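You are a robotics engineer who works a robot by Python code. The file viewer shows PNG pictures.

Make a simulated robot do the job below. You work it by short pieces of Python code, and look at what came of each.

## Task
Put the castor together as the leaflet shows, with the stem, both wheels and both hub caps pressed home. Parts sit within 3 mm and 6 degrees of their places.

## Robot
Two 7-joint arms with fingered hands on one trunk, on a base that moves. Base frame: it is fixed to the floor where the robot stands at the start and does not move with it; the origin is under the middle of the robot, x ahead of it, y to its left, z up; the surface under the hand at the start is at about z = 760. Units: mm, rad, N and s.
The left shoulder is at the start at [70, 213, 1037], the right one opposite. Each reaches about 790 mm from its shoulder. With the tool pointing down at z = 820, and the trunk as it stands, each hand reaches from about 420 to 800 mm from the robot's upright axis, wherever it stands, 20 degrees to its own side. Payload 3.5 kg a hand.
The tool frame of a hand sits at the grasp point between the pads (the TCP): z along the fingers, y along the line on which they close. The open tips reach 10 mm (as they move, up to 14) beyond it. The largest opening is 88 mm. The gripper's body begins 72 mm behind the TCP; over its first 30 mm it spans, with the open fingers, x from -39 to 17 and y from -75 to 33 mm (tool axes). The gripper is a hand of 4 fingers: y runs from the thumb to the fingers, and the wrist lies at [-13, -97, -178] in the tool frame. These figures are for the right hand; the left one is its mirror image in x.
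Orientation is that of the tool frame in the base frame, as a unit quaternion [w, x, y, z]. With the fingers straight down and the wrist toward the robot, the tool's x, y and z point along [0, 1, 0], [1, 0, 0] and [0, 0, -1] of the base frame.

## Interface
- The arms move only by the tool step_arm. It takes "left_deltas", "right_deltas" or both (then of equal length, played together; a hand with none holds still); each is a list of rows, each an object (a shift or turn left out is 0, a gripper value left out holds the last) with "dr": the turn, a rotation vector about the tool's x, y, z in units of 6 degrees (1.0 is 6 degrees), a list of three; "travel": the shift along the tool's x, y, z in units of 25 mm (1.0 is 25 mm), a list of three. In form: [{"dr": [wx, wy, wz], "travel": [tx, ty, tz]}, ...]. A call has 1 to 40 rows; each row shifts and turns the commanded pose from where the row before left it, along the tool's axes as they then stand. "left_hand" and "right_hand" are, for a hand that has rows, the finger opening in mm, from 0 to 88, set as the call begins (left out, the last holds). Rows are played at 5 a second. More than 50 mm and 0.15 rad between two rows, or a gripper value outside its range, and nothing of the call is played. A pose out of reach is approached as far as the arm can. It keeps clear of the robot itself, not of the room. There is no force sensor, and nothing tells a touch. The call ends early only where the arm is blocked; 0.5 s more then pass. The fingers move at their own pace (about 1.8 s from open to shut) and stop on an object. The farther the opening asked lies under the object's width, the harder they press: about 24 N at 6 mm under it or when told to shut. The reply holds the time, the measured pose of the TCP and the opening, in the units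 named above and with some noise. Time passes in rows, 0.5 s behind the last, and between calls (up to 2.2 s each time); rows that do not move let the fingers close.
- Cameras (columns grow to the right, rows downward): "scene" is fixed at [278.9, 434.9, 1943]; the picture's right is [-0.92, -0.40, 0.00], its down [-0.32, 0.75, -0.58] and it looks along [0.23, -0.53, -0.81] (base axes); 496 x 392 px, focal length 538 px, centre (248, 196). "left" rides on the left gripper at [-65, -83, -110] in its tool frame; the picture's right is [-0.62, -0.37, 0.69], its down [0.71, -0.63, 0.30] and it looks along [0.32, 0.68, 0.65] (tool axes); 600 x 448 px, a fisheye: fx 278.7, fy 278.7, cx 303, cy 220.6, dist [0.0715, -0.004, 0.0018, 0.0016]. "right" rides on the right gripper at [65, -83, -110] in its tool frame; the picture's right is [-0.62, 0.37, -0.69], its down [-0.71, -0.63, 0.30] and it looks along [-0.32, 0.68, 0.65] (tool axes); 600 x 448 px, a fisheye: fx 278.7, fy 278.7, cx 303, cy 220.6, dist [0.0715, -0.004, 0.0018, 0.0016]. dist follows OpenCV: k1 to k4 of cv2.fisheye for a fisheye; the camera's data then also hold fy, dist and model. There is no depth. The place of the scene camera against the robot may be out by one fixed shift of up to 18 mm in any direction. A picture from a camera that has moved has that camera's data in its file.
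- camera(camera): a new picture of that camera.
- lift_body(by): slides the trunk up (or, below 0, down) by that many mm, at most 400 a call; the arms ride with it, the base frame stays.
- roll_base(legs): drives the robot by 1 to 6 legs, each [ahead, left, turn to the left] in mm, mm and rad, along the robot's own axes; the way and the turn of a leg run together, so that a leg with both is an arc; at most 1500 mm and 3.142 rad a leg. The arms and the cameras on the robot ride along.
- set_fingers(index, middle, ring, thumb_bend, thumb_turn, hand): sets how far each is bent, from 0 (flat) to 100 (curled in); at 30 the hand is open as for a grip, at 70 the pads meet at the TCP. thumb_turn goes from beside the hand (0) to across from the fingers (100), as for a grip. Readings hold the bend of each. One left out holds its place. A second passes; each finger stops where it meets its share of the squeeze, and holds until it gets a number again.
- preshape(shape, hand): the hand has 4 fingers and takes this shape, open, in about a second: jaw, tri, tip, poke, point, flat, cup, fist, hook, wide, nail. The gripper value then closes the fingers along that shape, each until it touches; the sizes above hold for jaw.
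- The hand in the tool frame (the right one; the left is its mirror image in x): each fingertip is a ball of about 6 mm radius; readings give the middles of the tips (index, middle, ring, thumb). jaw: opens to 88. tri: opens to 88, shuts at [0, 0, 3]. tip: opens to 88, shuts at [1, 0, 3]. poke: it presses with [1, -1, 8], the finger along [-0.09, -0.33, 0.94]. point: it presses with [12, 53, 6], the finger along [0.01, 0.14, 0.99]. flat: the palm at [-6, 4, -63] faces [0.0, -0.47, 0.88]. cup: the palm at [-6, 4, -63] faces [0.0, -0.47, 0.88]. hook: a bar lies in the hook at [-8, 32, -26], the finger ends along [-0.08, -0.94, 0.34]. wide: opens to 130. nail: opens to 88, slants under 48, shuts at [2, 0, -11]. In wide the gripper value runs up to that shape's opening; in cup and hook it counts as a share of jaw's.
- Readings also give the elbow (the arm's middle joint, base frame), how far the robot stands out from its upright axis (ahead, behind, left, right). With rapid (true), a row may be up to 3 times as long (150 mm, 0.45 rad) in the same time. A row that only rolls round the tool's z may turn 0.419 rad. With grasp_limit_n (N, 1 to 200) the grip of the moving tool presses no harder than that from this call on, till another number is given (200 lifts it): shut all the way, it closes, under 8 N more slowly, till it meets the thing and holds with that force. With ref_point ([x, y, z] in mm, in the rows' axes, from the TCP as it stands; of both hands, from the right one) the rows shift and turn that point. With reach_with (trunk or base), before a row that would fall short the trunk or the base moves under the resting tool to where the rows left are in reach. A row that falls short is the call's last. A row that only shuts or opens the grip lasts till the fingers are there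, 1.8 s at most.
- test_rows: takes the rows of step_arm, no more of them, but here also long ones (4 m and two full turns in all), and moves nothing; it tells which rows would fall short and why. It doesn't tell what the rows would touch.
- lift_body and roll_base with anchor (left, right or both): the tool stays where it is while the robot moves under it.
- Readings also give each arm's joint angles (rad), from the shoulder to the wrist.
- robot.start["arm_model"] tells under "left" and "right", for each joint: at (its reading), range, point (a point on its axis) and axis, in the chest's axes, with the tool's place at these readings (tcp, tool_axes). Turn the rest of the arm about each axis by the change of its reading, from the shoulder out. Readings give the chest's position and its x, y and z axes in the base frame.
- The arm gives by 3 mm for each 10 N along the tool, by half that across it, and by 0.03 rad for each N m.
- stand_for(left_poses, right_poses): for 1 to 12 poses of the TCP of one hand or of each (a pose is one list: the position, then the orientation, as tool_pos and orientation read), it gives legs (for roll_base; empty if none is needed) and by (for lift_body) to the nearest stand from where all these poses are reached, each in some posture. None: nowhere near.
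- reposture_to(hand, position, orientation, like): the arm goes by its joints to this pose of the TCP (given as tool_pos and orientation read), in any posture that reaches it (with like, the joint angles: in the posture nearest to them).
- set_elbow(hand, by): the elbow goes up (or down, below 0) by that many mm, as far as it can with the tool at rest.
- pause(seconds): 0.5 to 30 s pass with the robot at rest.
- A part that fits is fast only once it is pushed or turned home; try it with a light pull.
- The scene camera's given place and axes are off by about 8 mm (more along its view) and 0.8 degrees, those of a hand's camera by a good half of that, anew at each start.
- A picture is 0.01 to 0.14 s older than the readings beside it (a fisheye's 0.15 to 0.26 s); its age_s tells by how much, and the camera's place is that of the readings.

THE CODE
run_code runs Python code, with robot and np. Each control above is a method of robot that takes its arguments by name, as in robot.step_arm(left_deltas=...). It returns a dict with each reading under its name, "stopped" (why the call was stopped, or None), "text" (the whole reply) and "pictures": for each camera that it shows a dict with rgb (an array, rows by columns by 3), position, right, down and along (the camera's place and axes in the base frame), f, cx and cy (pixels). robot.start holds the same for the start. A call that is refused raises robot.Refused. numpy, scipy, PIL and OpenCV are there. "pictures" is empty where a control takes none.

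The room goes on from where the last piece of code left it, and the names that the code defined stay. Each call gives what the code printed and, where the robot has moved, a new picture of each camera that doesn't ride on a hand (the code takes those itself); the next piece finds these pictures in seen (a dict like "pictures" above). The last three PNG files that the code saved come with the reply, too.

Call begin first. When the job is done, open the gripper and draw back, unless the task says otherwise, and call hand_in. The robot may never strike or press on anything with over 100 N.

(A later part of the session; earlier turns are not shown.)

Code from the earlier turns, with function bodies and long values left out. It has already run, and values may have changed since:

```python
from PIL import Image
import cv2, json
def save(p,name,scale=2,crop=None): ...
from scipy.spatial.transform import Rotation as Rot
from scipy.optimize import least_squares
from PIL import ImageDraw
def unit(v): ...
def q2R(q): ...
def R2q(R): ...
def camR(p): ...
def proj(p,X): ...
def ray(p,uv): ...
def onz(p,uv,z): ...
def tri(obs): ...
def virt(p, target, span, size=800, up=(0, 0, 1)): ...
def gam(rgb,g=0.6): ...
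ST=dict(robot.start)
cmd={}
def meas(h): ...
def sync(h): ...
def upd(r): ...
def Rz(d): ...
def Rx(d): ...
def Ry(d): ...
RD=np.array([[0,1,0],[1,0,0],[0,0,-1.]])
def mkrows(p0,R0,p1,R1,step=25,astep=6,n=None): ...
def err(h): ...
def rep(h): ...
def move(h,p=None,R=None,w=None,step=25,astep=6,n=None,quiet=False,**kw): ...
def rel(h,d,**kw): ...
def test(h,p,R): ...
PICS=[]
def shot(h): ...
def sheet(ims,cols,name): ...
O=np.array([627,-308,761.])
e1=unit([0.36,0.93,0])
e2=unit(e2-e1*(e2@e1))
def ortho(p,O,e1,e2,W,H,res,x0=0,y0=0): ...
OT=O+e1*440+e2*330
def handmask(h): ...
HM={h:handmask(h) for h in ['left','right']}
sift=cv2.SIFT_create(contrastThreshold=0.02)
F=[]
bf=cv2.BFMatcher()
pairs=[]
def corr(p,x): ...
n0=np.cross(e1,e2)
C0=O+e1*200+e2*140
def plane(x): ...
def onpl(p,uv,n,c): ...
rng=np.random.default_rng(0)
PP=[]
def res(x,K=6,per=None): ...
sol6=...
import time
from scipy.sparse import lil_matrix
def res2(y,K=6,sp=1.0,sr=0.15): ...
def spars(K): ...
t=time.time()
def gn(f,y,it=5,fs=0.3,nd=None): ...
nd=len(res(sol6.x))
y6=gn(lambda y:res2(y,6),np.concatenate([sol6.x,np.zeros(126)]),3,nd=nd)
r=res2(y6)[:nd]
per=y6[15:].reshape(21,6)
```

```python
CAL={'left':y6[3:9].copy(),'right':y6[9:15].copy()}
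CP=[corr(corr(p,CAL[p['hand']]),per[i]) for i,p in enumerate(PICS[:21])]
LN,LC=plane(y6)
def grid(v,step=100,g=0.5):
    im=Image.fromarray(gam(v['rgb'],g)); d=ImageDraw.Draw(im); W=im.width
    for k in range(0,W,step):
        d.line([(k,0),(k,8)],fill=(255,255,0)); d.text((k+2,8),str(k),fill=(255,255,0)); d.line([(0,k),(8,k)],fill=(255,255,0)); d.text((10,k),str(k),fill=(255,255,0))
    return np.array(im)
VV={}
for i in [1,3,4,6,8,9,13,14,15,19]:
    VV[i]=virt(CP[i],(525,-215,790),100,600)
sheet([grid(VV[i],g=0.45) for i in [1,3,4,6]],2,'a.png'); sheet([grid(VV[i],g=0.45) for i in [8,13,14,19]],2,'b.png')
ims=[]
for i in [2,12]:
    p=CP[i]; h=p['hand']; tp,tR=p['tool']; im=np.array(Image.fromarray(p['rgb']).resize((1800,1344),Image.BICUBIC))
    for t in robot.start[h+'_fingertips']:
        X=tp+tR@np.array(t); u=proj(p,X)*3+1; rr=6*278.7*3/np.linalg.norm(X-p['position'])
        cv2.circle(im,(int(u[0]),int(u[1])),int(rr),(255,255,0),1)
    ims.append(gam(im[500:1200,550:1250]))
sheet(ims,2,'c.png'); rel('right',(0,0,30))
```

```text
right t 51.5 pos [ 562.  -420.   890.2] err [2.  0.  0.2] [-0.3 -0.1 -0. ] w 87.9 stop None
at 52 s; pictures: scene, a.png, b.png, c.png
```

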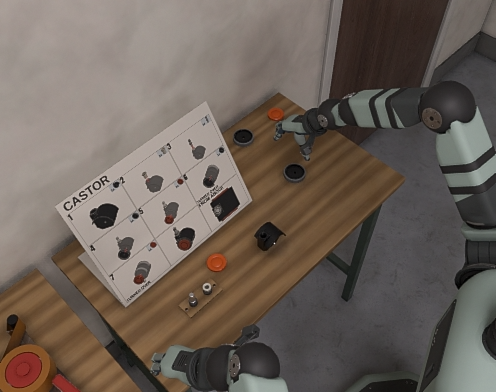

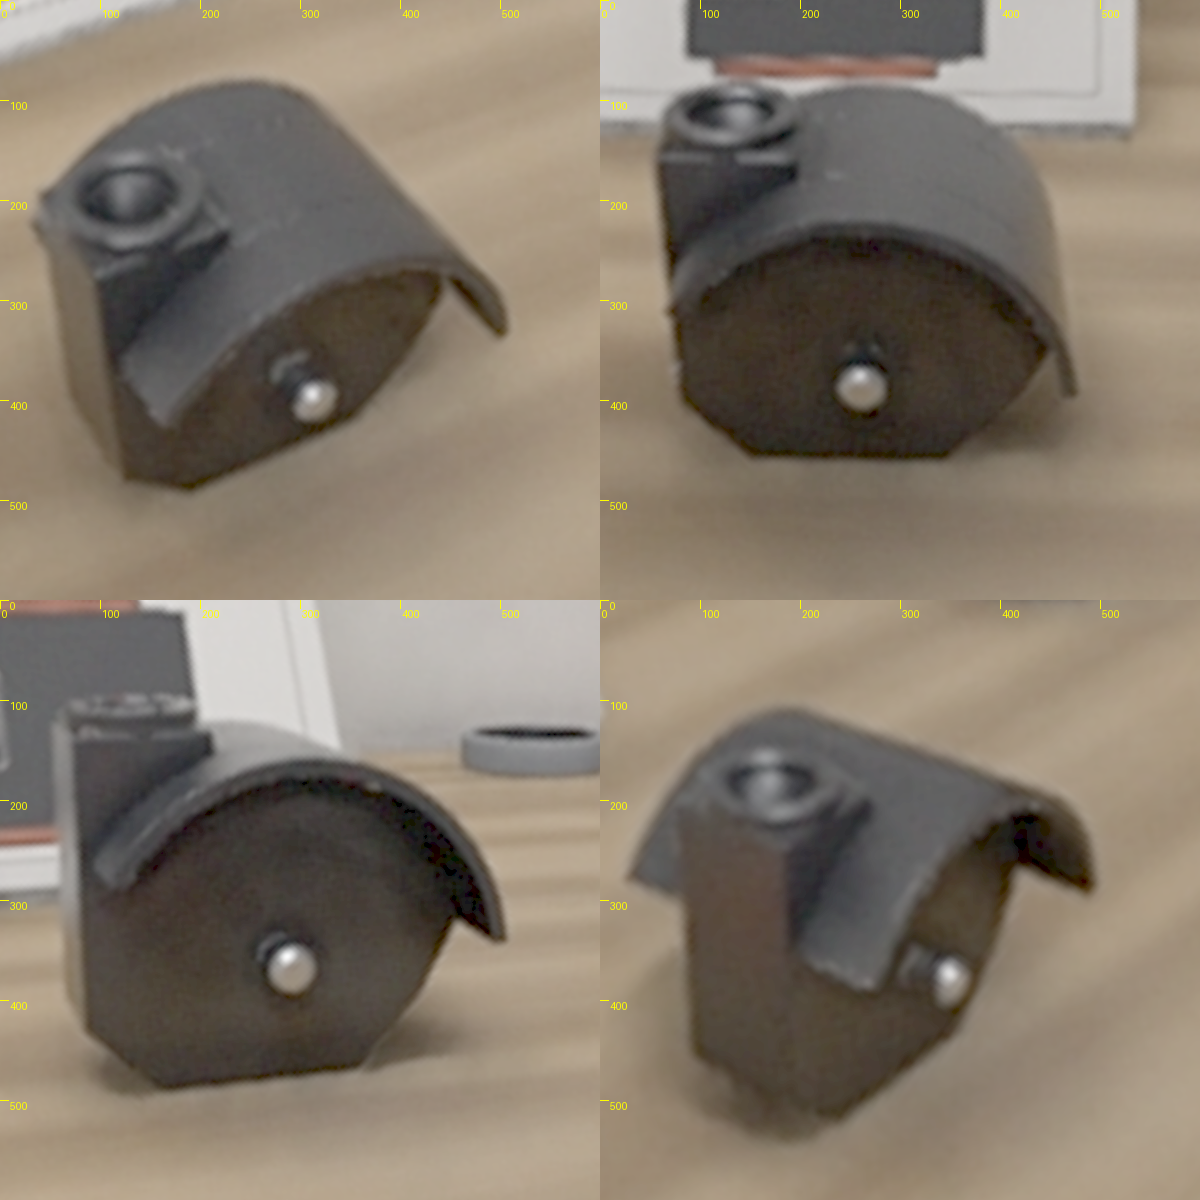

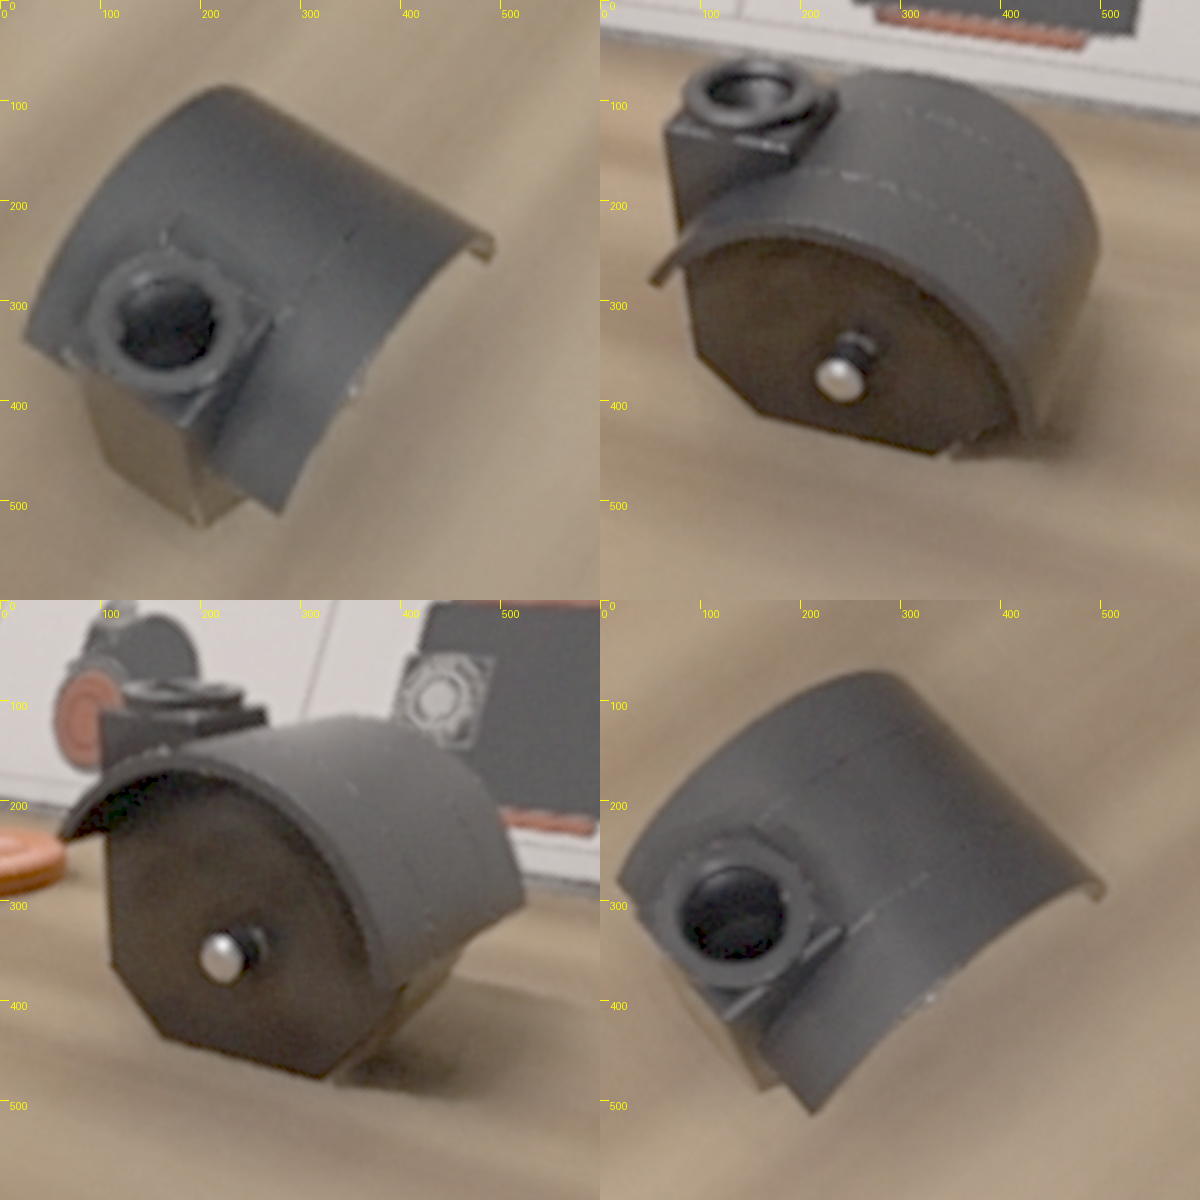

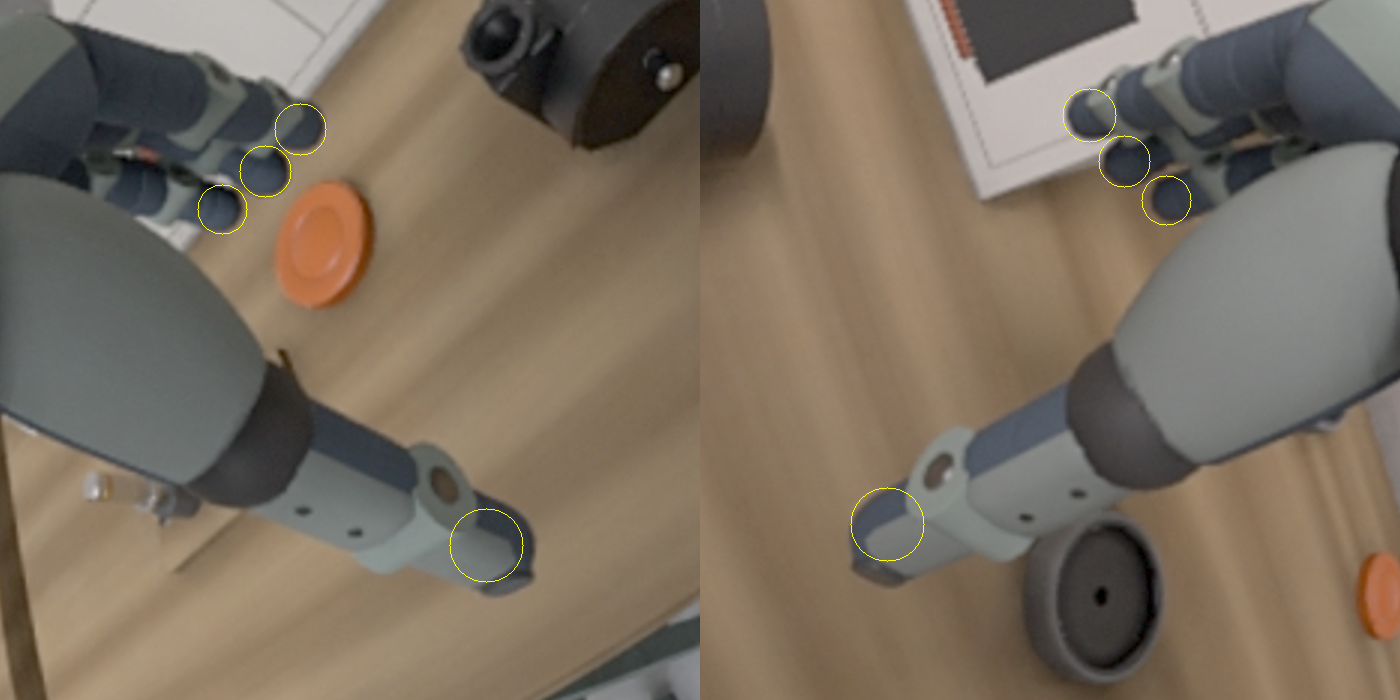

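```python
feat={'sock':{1:(130,197),3:(133,113),4:(130,105),6:(168,184),8:(166,321),13:(149,93),14:(181,92),19:(135,313)},
'pin':{1:(313,399),3:(261,387),4:(292,369),6:(349,381),13:(240,379),14:(222,359)},
'hoodF':{1:(165,425),3:(73,314),4:(117,289),6:(274,390),8:(281,517),13:(53,285),14:(64,240),19:(213,514)},
'hoodB':{1:(506,333),3:(474,396),4:(503,339),6:(493,289),8:(494,260),14:(385,393),19:(503,297)},
'hoodFfar':{6:(28,277),8:(22,337),19:(17,278)},
'botF':{1:(190,488),3:(152,456),4:(165,487),6:(240,516),13:(163,412),14:(164,438)},
'botB':{1:(357,410),3:(346,456),4:(364,468),6:(358,425),13:(339,455),14:(325,478)},
'chamF':{1:(124,478),3:(83,396),4:(89,430),13:(98,353),14:(112,365),8:(203,528)},
'topF':{1:(96,270),3:(66,157),4:(76,136),6:(184,246),8:(183,425),13:(66,127),14:(101,112),19:(129,419)},
'topB':{1:(227,228),3:(195,156),4:(210,136),6:(269,204),8:(272,317),13:(190,146),19:(243,328)},
'topFfar':{6:(81,207),1:(33,228)}}
FX={}
for k,o in feat.items():
    X,e=tri([(VV[i],uv) for i,uv in o.items()]); FX[k]=X; print(k,X,e)
ax=unit(FX['hoodFfar']-FX['hoodF']); bk=unit(FX['botB']-FX['botF']); print(ax,bk,np.degrees(np.arctan2(ax[1],ax[0])),np.degrees(np.arctan2(bk[1],bk[0])))
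bk[2]=0;bk=unit(bk); ax=np.cross([0,0,1],bk)
for k,X in FX.items(): d=X-FX['pin']; print(k,np.round([d@bk,d@ax,d[2]],1))
VH={i:virt(CP[i],(612,-8,780),100,600) for i in [5,6,7,10,13,18]}
sheet([grid(VH[i],g=0.7) for i in VH],3,'a.png')
VC={i:virt(CP[i],(620,-110,765),70,400) for i in [4,5,7,14,18,19]}
VW={i:virt(CP[i],(555,-435,765),70,400) for i in [4,8,9,13,14,20]}
sheet([grid(VC[i],g=0.7) for i in VC],3,'b.png');sheet([grid(VW[i],g=0.5) for i in VW],3,'c.png'); upd(robot.pause(seconds=0.5));
```

```text
sock [ 538.315 -191.358  822.076] [0.58, 0.53, 0.72, 0.55, 0.06, 0.24, 0.33, 0.1]
pin [ 513.651 -204.515  782.587] [0.1, 0.26, 0.04, 0.08, 0.32, 0.1]
hoodF [ 518.036 -175.738  799.162] [0.4, 0.54, 0.23, 1.0, 0.94, 0.44, 1.13, 0.3]
hoodB [ 495.615 -233.263  786.182] [0.33, 0.21, 0.39, 0.52, 0.73, 0.57, 0.08]
hoodFfar [ 564.213 -193.053  800.287] [0.25, 0.26, 0.26]
botF [ 528.117 -189.563  762.14 ] [0.36, 0.87, 0.13, 0.67, 0.71, 0.28]
botB [ 516.431 -221.221  762.04 ] [0.61, 0.73, 0.9, 0.33, 0.28, 0.24]
chamF [ 532.389 -178.492  773.243] [0.54, 0.61, 0.27, 0.65, 0.22, 0.51]
topF [ 532.197 -178.591  819.228] [0.52, 1.09, 0.58, 0.31, 0.66, 0.4, 0.16, 0.34]
topB [ 524.922 -197.664  818.683] [0.24, 0.67, 0.3, 1.32, 0.5, 1.31, 0.16]
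topFfar [ 546.697 -178.681  821.545] [1.89, 1.89]
[ 0.936 -0.351  0.023] [-0.346 -0.938 -0.003] -20.554388220156348 -110.25941935251622
sock [-20.9  18.6  39.5]
pin [0. 0. 0.]
hoodF [-28.5  -5.9  16.6]
hoodB [33.2 -7.   3.6]
hoodFfar [-28.3  43.5  17.7]
botF [-19.    8.4 -20.4]
botB [ 14.7   8.4 -20.5]
chamF [-30.9   8.6  -9.3]
topF [-30.7   8.4  36.6]
topB [-10.3   8.2  36.1]
topFfar [-35.7  22.1  39. ]
at 52 s; pictures: scene, a.png, b.png, c.png
```

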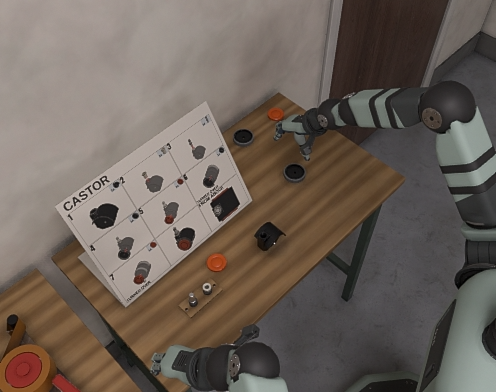

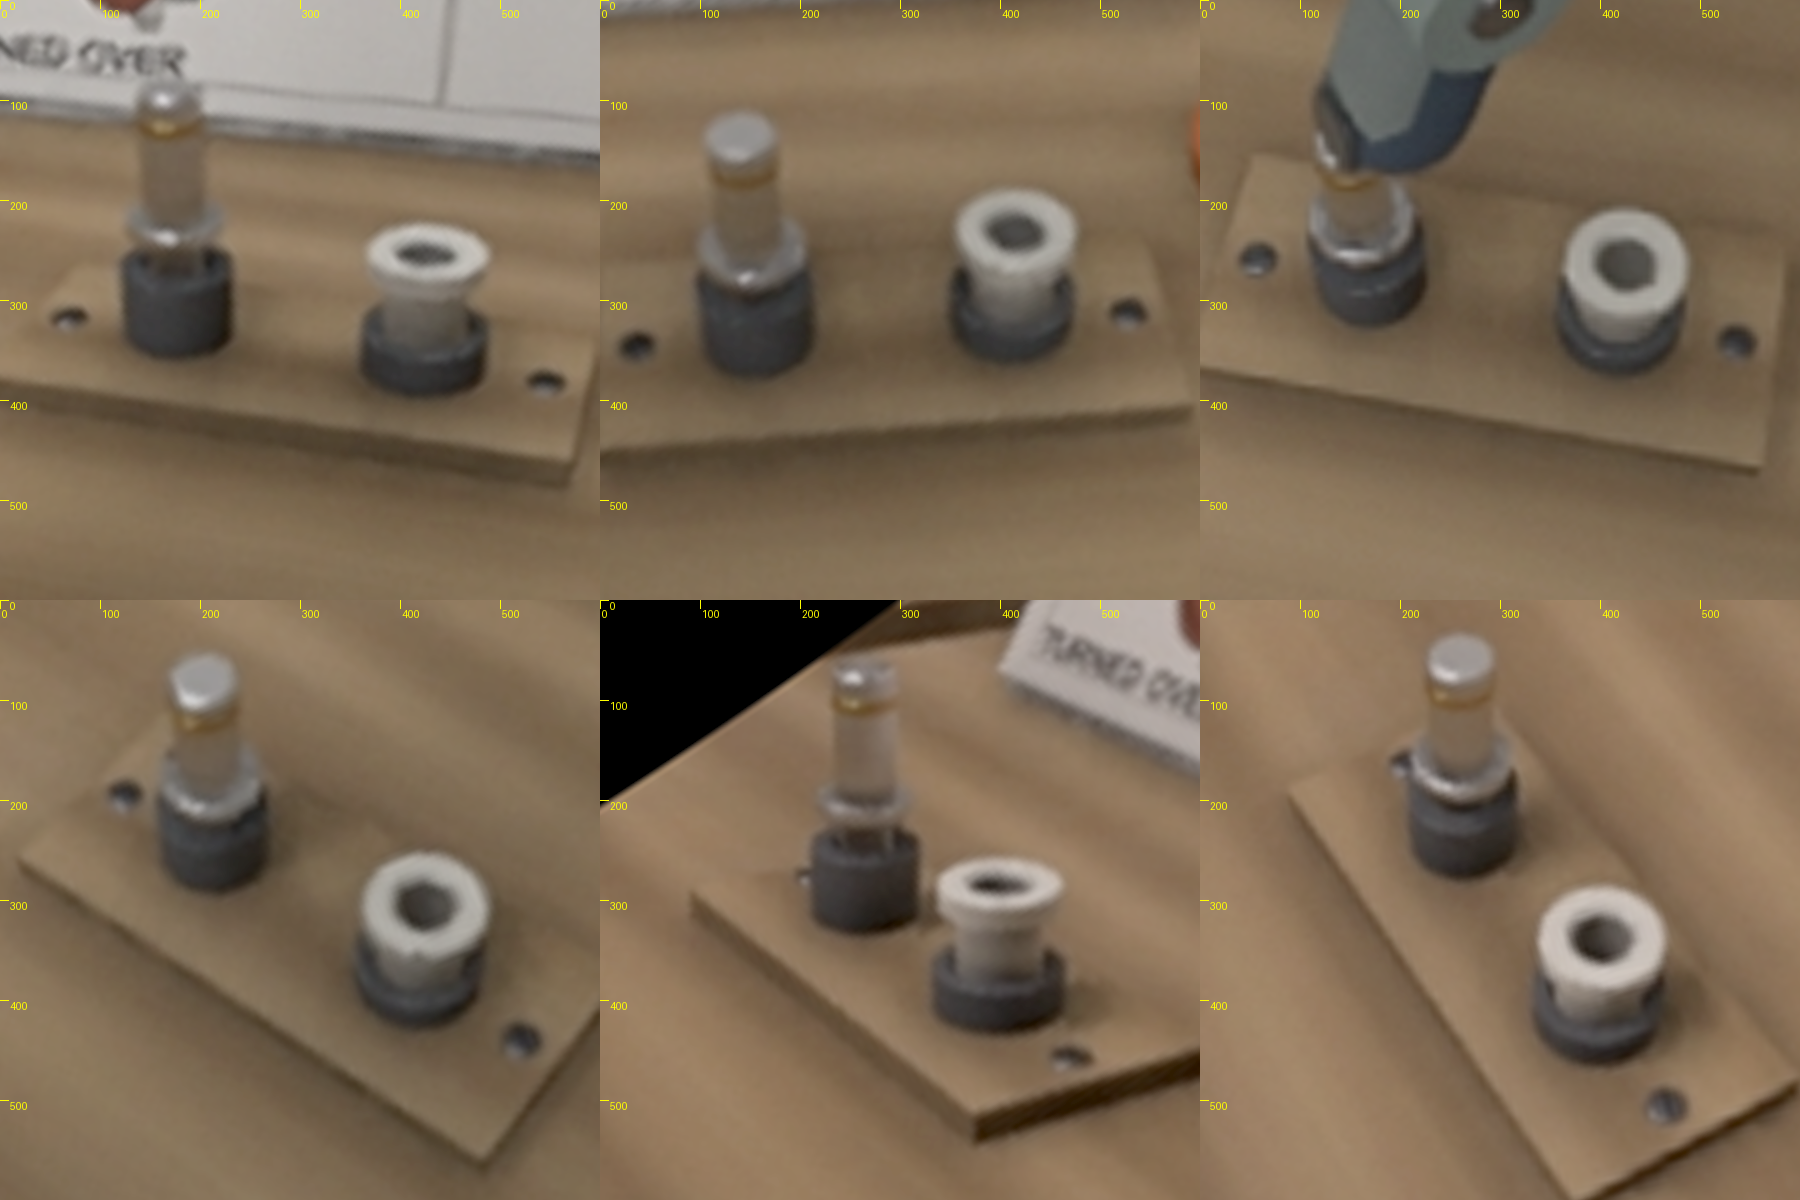

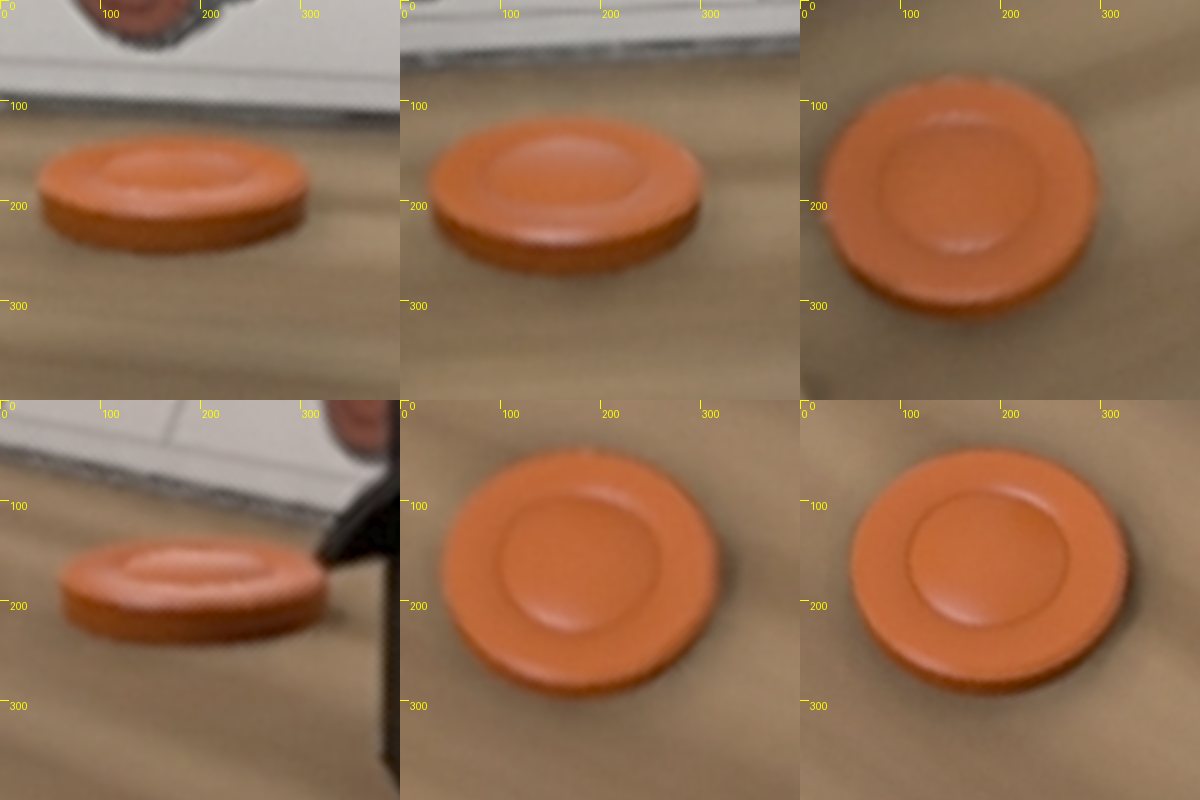

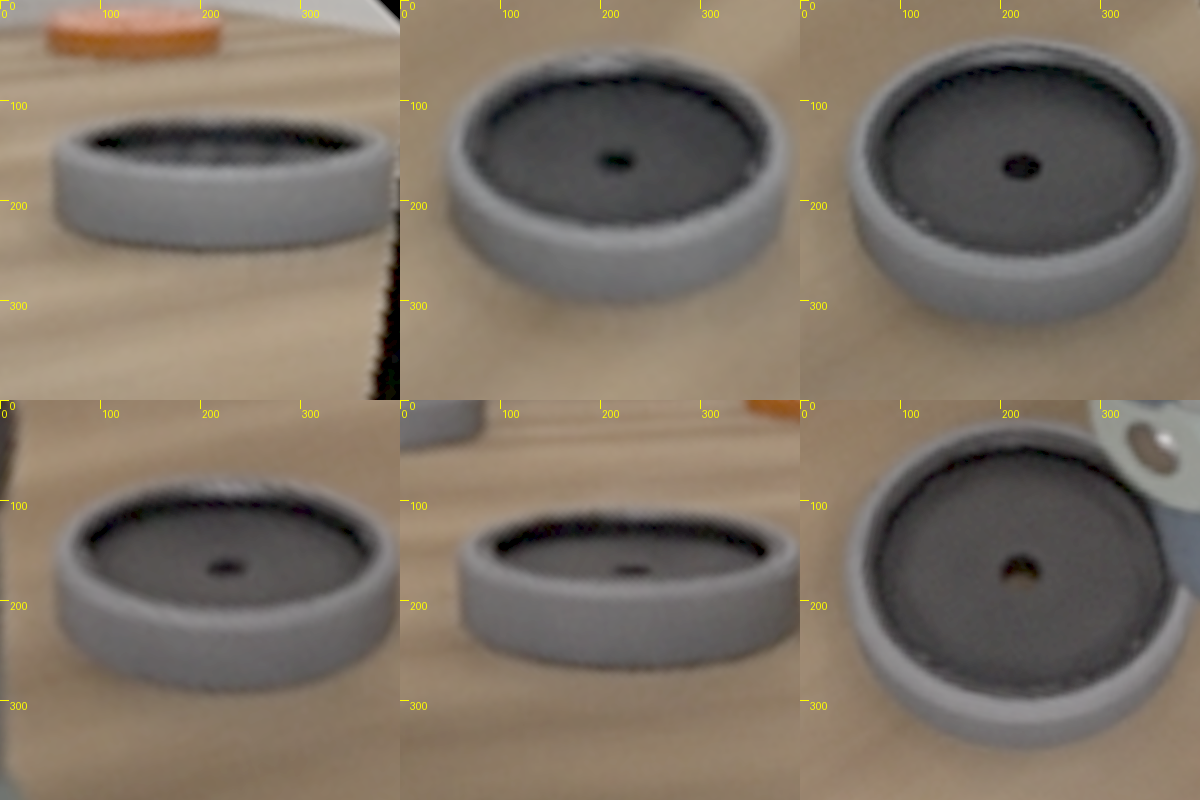

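```python
f2={'bush':{5:(426,254),6:(415,231),7:(426,263),10:(426,305),13:(400,284),18:(401,338)},
'stem':{5:(169,95),6:(141,135),10:(203,78),13:(264,70),18:(260,58)},
'scrL':{5:(69,318),6:(37,346),7:(57,259),10:(124,195)},
'scrR':{5:(546,381),6:(527,313),7:(536,342),10:(521,440),13:(470,457),18:(466,506)},
'corner':{5:(572,462),6:(590,406),7:(560,466),10:(485,560),13:(376,516)},
'cornerlow':{5:(568,486),13:(376,542),10:(485,570)}}
for k,o in f2.items():
    X,e=tri([(VH[i],uv) for i,uv in o.items()]); FX[k]=X; print(k,X,e)
X,e=tri([(VW[i],uv) for i,uv in {8:(216,160),9:(221,166),13:(226,167),14:(232,170),20:(220,170)}.items()]); print('wheel hole',X,e); FX['w1']=X
X,e=tri([(VC[i],uv) for i,uv in {4:(173,172),5:(165,176),7:(160,186),14:(195,166),18:(180,163),19:(188,158)}.items()]); print('cap',X,e); FX['cA']=X
def circ(c,r,n=(0,0,1),k=48,a0=0,a1=360):
    n=unit(n); a=unit(np.cross(n,[0.3,0.9,0.1]) if abs(n[1])<0.9 else np.cross(n,[1,0,0])); b=np.cross(n,a); t=np.radians(np.linspace(a0,a1,k))
    return np.array(c,float)+r*(np.cos(t)[:,None]*a+np.sin(t)[:,None]*b)
def draw(v,curves,g=0.6,col=(0,255,0),dots=True):
    im=np.ascontiguousarray(gam(v['rgb'],g))
    for c in curves:
        u=proj(v,np.atleast_2d(c))
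        for a in u: cv2.circle(im,(int(round(a[0]*16)),int(round(a[1]*16))),14,col,-1,cv2.LINE_AA,4)
    return im
def at(X,z): return np.array([X[0],X[1],z],float)
b=FX['bush'];s_=FX['stem']; zb=FX['corner'][2]
cs=[circ(b,10),circ(b,4.7),circ(b-[0,0,4],10),circ(at(b,zb),10.5),circ(at(b,zb+8),10.5),circ(s_,5.5),circ(at(s_,zb),9),circ(at(s_,zb+14),9),circ(at(s_,zb+22),8)]
sheet([draw(VH[i],cs) for i in [5,6,13,10]],2,'a.png')
c=FX['cA'];w=FX['w1']
cc=[circ(at(c,762),23.7),circ(at(c,768),23.7)]; cw=[circ(at(w,762),29.7),circ(at(w,776),29.7),circ(at(w,776),24.5),circ(w,3.2)]
sheet([draw(VC[i],cc) for i in [4,7,14]]+[draw(VW[i],cw) for i in [4,9,14]],3,'b.png'); upd(robot.pause(seconds=0.5));
```

```text
bush [611.161 -28.93  788.1  ] [0.18, 0.27, 0.3, 0.32, 0.48, 0.14]
stem [627.199  12.254 811.891] [0.63, 0.36, 0.34, 0.54, 0.12]
scrL [634.252  32.071 766.745] [0.14, 0.23, 0.29, 0.14]
scrR [603.557 -48.584 766.872] [0.22, 0.41, 0.34, 0.11, 0.28, 0.19]
corner [581.042 -47.314 765.626] [0.3, 0.45, 0.38, 0.3, 0.34]
cornerlow [581.344 -47.564 761.332] [0.29, 0.24, 0.38]
wheel hole [ 553.143 -439.921  770.04 ] [0.3, 0.25, 0.12, 0.61, 0.6]
cap [ 625.399 -105.969  768.727] [0.1, 0.44, 0.57, 0.85, 0.36, 0.31]
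at 53 s; pictures: scene, a.png, b.png
```

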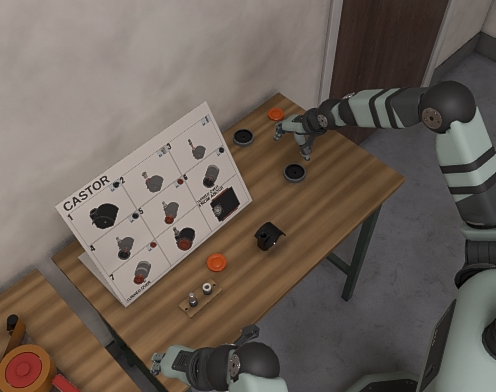

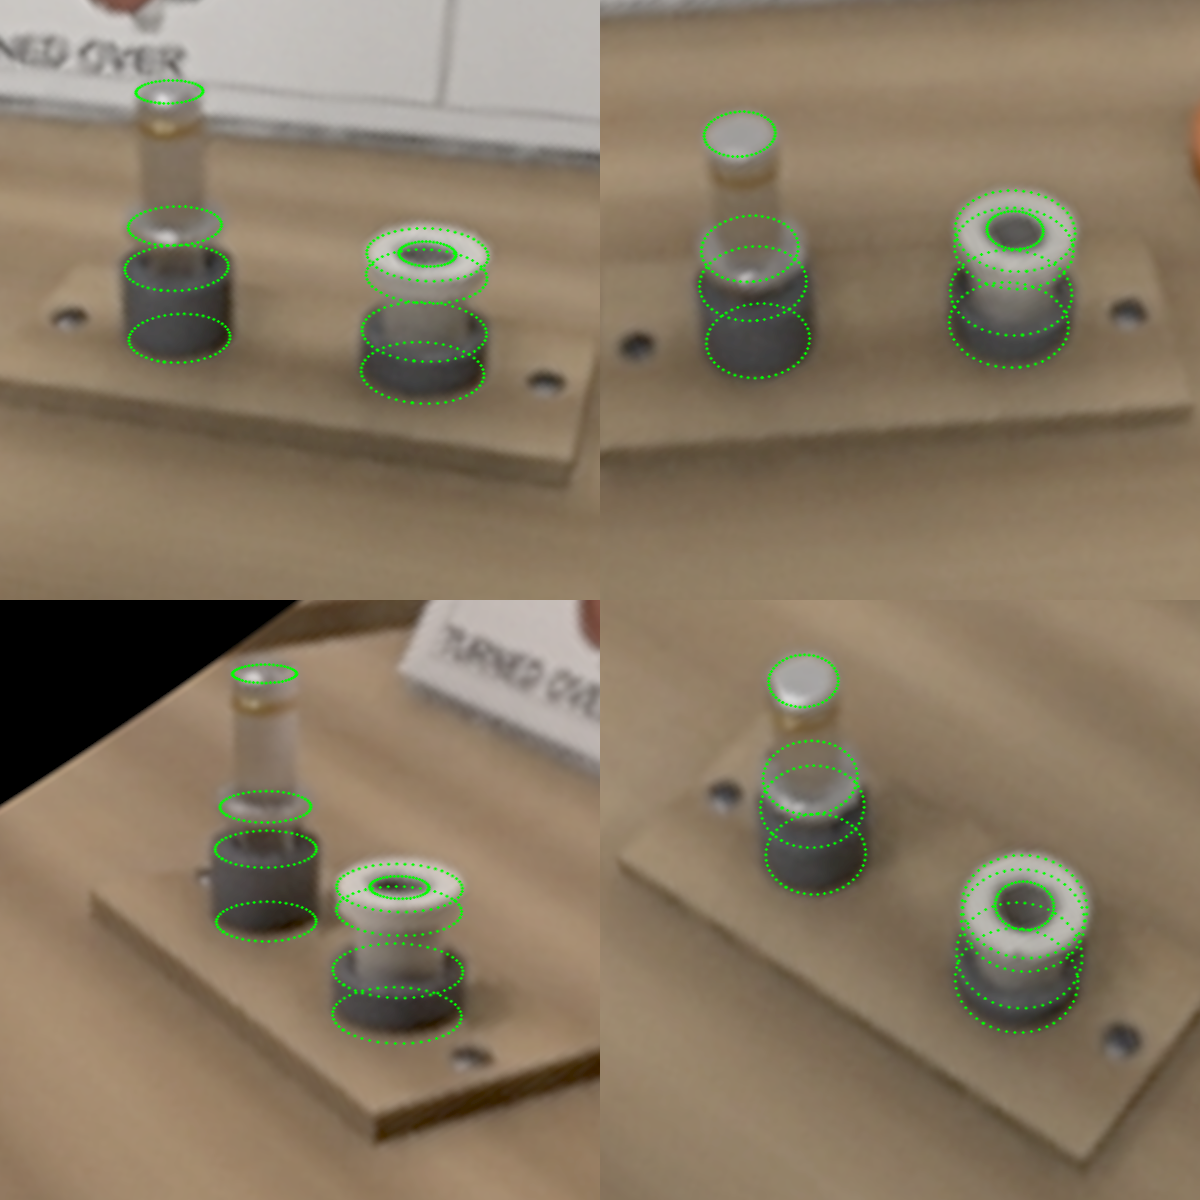

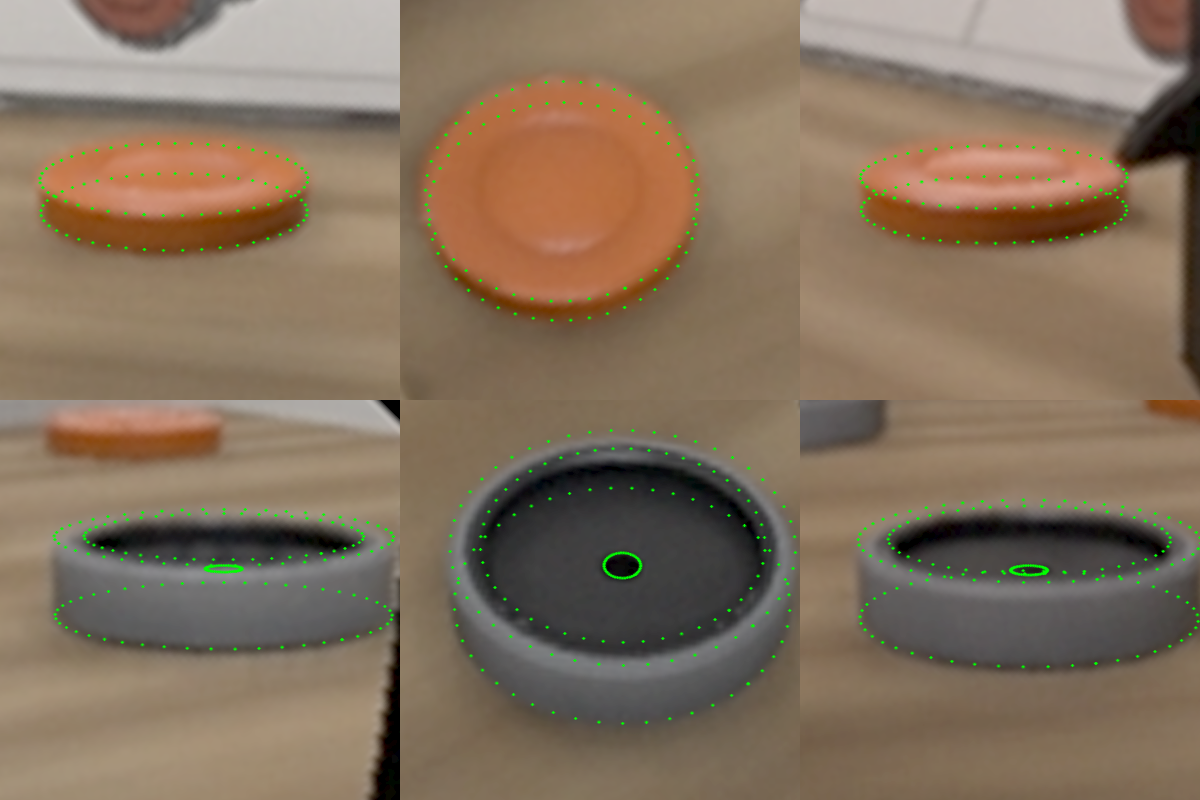

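```python
def grip(h,w,n=1,**kw):
    r=upd(robot.step_arm(**{h+'_deltas':[{}]*n,h+'_hand':float(w)},**kw)); return r
def tips(h): print(h,ST[h+'_shape'],'w',ST[h+'_gripper_width'],'bend',ST[h+'_bend'],'tips',ST[h+'_fingertips'])
def shape(h,s): return upd(robot.preshape(shape=s,hand=h))
def cshot(h): p=shot(h); return corr(p,CAL[h])
ims=[]
for sname in ['tri','tip','nail']:
    shape('left',sname); tips('left')
    for w in [60,48,20,10]:
        grip('left',w); tips('left')
        if w in(48,10): p=cshot('left'); ims.append(virt(p,p['tool'][0],130,450))
sheet(ims,2,'a.png')
shape('left','poke'); tips('left'); p=cshot('left'); save(p,'b.png',1.5)
shape('left','tri')
```

```text
left tri w 86.3 bend [31.0, 30.0, 93.0, 30.0, 97.0] tips [[-7.4, 48.8, 2.4], [7.0, 50.2, 2.4], [21.5, -5.9, -43.6], [-0.2, -50.0, 0.5]]
left tri w 53.3 bend [45.0, 46.0, 96.0, 46.0, 99.0] tips [[-6.8, 32.8, 2.9], [6.9, 33.2, 2.9], [21.3, -5.9, -47.2], [0.4, -31.1, 3.0]]
left tri w 48.6 bend [48.0, 49.0, 95.0, 47.0, 99.0] tips [[-7.4, 29.3, 2.6], [7.6, 28.9, 3.1], [21.0, -5.7, -45.9], [0.4, -31.1, 3.0]]
left tri w 19.8 bend [63.0, 63.0, 95.0, 61.0, 100.0] tips [[-6.9, 13.9, 3.1], [6.9, 14.0, 3.3], [21.6, -6.3, -47.2], [-0.3, -14.1, 2.3]]
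left tri w 9.8 bend [66.0, 65.0, 95.0, 66.0, 100.0] tips [[-7.0, 10.0, 2.7], [7.4, 11.3, 2.8], [20.5, -6.0, -45.9], [-0.1, -10.8, 1.5]]
left tip w 80.0 bend [31.0, 92.0, 95.0, 35.0, 98.0] tips [[-1.1, 47.9, 1.5], [6.9, -2.8, -37.4], [20.5, -6.0, -45.9], [0.4, -48.8, 1.5]]
left tip w 54.0 bend [45.0, 94.0, 95.0, 44.0, 100.0] tips [[-0.2, 32.8, 3.4], [8.3, -3.1, -40.2], [20.8, -6.1, -47.1], [0.6, -32.0, 2.8]]
left tip w 47.8 bend [48.0, 93.0, 95.0, 48.0, 100.0] tips [[0.6, 28.7, 3.0], [8.3, -3.1, -40.2], [21.4, -5.7, -46.2], [0.4, -30.5, 3.2]]
left tip w 19.3 bend [60.0, 93.0, 95.0, 61.0, 100.0] tips [[0.0, 16.1, 3.9], [6.7, -2.7, -38.6], [21.3, -6.5, -46.8], [-0.4, -16.7, 2.2]]
left tip w 9.6 bend [65.0, 93.0, 95.0, 65.0, 100.0] tips [[0.2, 11.1, 3.1], [6.7, -2.7, -38.6], [21.3, -6.5, -46.8], [0.2, -12.2, 2.8]]
left nail w 75.0 bend [32.0, 93.0, 95.0, 35.0, 98.0] tips [[-0.3, 48.6, 1.8], [6.7, -2.7, -38.6], [21.3, -6.5, -46.8], [-0.2, -48.5, 0.4]]
left nail w 62.0 bend [55.0, 95.0, 96.0, 44.0, 100.0] tips [[-1.3, 25.5, -1.8], [7.6, -2.8, -42.6], [21.0, -5.7, -47.9], [-0.3, -26.5, -2.8]]
left nail w 47.8 bend [55.0, 93.0, 95.0, 38.0, 100.0] tips [[0.2, 29.7, -10.3], [7.0, -2.9, -40.4], [20.8, -6.2, -47.1], [0.0, -29.5, -10.8]]
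left nail w 20.7 bend [71.0, 93.0, 95.0, 50.0, 100.0] tips [[-1.6, 15.9, -10.4], [7.0, -2.9, -40.4], [20.8, -6.2, -47.1], [-1.9, -17.1, -13.1]]
left nail w 10.9 bend [73.0, 93.0, 95.0, 50.0, 100.0] tips [[-3.4, 11.3, -9.6], [7.0, -2.5, -38.7], [20.8, -6.2, -47.1], [-2.0, -12.8, -11.2]]
left poke w 0.0 bend [70.0, 90.0, 91.0, 100.0, 95.0] tips [[-2.1, 1.9, 3.2], [8.6, -3.4, -34.9], [21.1, -6.1, -41.3], [-8.9, 1.3, -33.1]]
at 73 s; pictures: scene, a.png, b.png
```

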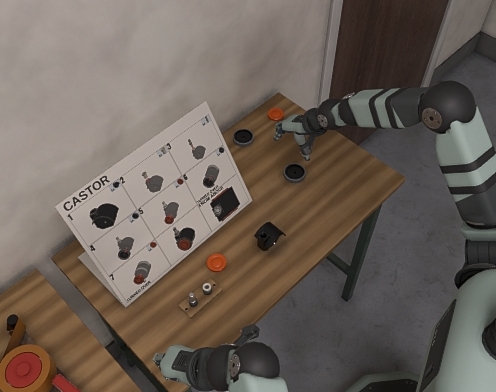

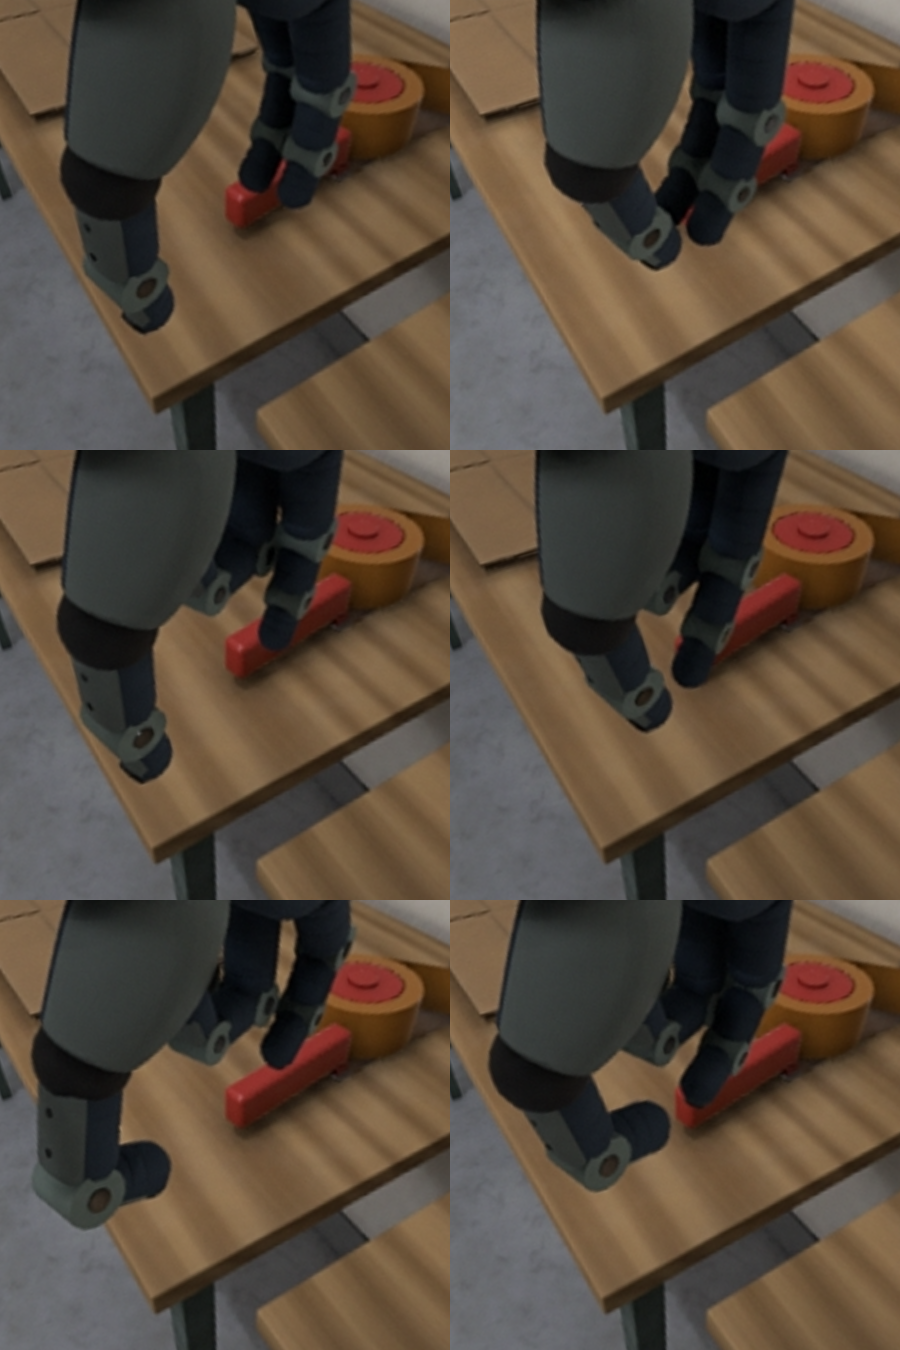

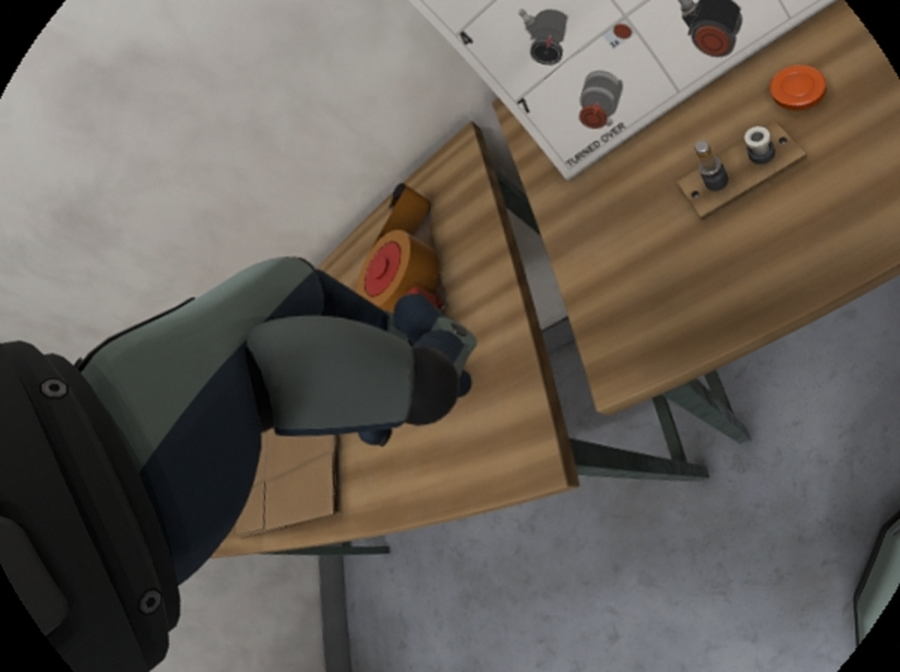

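```python
E1=unit(np.cross(LN,[0,0,1])); E1=E1*(-1 if E1[1]>0 else 1); E2=np.cross(LN,E1); E2=E2*(-1 if E2[2]>0 else 1)
OT2=LC-E1*225-E2*175; RES=0.6
def prep(rgb):
    g=cv2.cvtColor(rgb,cv2.COLOR_RGB2GRAY).astype(np.float32); return cv2.GaussianBlur(g,(0,0),0.8)
acc=[];ws=[]
for p in CP:
    im,m=ortho(p,OT2,E1,E2,450,340,RES)
    mk=cv2.erode(cv2.remap(HM[p['hand']],m[...,0],m[...,1],cv2.INTER_NEAREST),np.ones((15,15),np.uint8)).astype(float)
    g=prep(im); g=g/np.percentile(g[mk>0],80)*200
    gx=np.gradient(m,axis=1);gy=np.gradient(m,axis=0); J=np.stack([gx,gy],-1); sv=np.linalg.svd(J[::8,::8],compute_uv=False)[...,1]; sv=cv2.resize(sv,(g.shape[1],g.shape[0]))
    if p['id'] in (3,4,5,13,14): mk[int(240/RES):]=0
    acc.append(g); ws.append(cv2.blur(mk,(9,9))*mk*sv**4)
REF=((np.array(acc)*np.array(ws)).sum(0)/(np.array(ws).sum(0)+1e-12)).astype(np.float32)
mk=np.zeros(REF.shape,np.uint8); mk[50:500,55:700]=1
KP=cv2.goodFeaturesToTrack(REF,160,0.02,14,mask=mk,blockSize=11).reshape(-1,2).round().astype(int)
im=cv2.cvtColor(np.clip(REF,0,255).astype(np.uint8),cv2.COLOR_GRAY2RGB)
for k in KP: cv2.circle(im,tuple(int(a) for a in k),2,(255,0,0),-1)
save(im,'a.png',1.3)
def locate(p,verbose=True,sp=0.7,sr=0.08):
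    q=p; x=np.zeros(6); n=0
    for it in range(2):
        im,m=ortho(q,OT2,E1,E2,450,340,RES); g=prep(im); X=[];U=[]; hw=16; S=9 if it==0 else 3
        for k in KP:
            u=m[k[1],k[0]]
            if not(8<u[0]<592 and 8<u[1]<440): continue
            T=REF[k[1]-hw:k[1]+hw+1,k[0]-hw:k[0]+hw+1]; W=g[k[1]-hw-S:k[1]+hw+S+1,k[0]-hw-S:k[0]+hw+S+1]
            if W.shape!=(2*(hw+S)+1,)*2 or W.min()<3: continue
            c=cv2.matchTemplate(W,T,cv2.TM_CCOEFF_NORMED); j,i=np.unravel_index(c.argmax(),c.shape)
            if c[j,i]<0.88 or not(0<i<2*S and 0<j<2*S): continue
            gr=np.array([c[j,i+1]-c[j,i-1],c[j+1,i]-c[j-1,i]])/2; hx=(c[j+1,i+1]+c[j-1,i-1]-c[j+1,i-1]-c[j-1,i+1])/4
            Hs=np.array([[c[j,i+1]+c[j,i-1]-2*c[j,i],hx],[hx,c[j+1,i]+c[j-1,i]-2*c[j,i]]])
            if np.linalg.det(Hs)<=1e-7: continue
            d=np.array([i-S,j-S])-np.linalg.solve(Hs,gr)
            X.append(OT2+k[0]*RES*E1+k[1]*RES*E2); U.append(proj(q,OT2+(k[0]+d[0])*RES*E1+(k[1]+d[1])*RES*E2))
        n=len(X)
        if n<8: break
        X=np.array(X);U=np.array(U)
        f=lambda x:np.concatenate([(proj(corr(p,x),X)-U).ravel(),0.25*x/np.array([sp]*3+[sr]*3)])
        x=gn(f,x,4,0.2,2*n); q=corr(p,x); rms=np.median(abs(f(x)[:2*n]))
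    if verbose: print('locate',p['hand'],'n',n,('d %s r %s med %.2f'%((camR(p)@x[:3]).round(1),(camR(p)@x[3:]).round(2),rms)) if n>=8 else 'none')
    q=dict(q); q['n']=n
    return q
MOUNT={}
for h in CAL:
    ps=[corr(p,CAL[h]) for p in PICS[:21] if p['hand']==h]
    MOUNT[h]=(np.mean([p['tool'][1].T@(p['position']-p['tool'][0]) for p in ps],0), Rot.from_matrix([p['tool'][1].T@camR(p) for p in ps]).mean().as_matrix())
    print(h,MOUNT[h][0])
def toolof(p):
    t,Rm=MOUNT[p['hand']]; R=camR(p)@Rm.T; return p['position']-R@t,R
def look(h,verbose=True):
    q=locate(cshot(h),verbose); q['tcp']=toolof(q)
    if verbose: print('   tcp',q['tcp'][0].round(1),'vs cmd',(q['tcp'][0]-cmd[h][0]).round(1),np.degrees(Rot.from_matrix(q['tcp'][1]@cmd[h][1].T).as_rotvec()).round(2))
    return q
for i in [2,5,13,17]:
    q=locate(corr(PICS[i],CAL[PICS[i]['hand']])); print((q['position']-CP[i]['position']).round(2))
RT=Rz(-20.4)@RD
move('left',(611,-29,880),RT,w=40)
Pobs=(520,-150,850); Robs=Rz(45)@Ry(-40)@RD
print(test('right',Pobs,Robs))
pl=look('left'); save(pl,'b.png')
```

```text
left [ -67.861  -88.108 -109.19 ]
right [  61.615  -87.701 -111.029]
locate left n 94 d [-0.8 -0.2  1.1] r [-0.05 -0.07 -0.05] med 0.02
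[-0.09 -0.13  0.3 ]
locate left n 135 d [ 0.4  0.2 -0.3] r [0.05 0.04 0.03] med 0.03
[-0.05  0.15  0.23]
locate right n 122 d [-0.8  0.3 -0.1] r [0.05 0.05 0.05] med 0.03
[-0.01 -0.09 -0.06]
locate right n 103 d [0.3 0.2 0.1] r [-0.09 -0.05  0.08] med 0.03
[ 0.03 -0.16 -0.09]
left t 76.3 pos [611.5 -26.8 880.4] err [0.5 2.2 0.4] [ 0.3 -0.1  0. ] w 40.0 stop None
every row is in reach
right fingertips at the last pose, as now bent (base frame): [[544.0, -119.0, 880.0], [555.0, -128.0, 880.0], [563.0, -139.0, 883.0], [493.0, -176.0, 818.0]]
locate left n 93 d [ 1.1 -0.2 -0.8] r [ 0.04  0.1  -0.01] med 0.03
   tcp [611.6 -27.1 879.6] vs cmd [ 0.6  1.9 -0.4] [ 0.28 -0.05 -0.05]
at 76 s; pictures: scene, a.png, b.png
```

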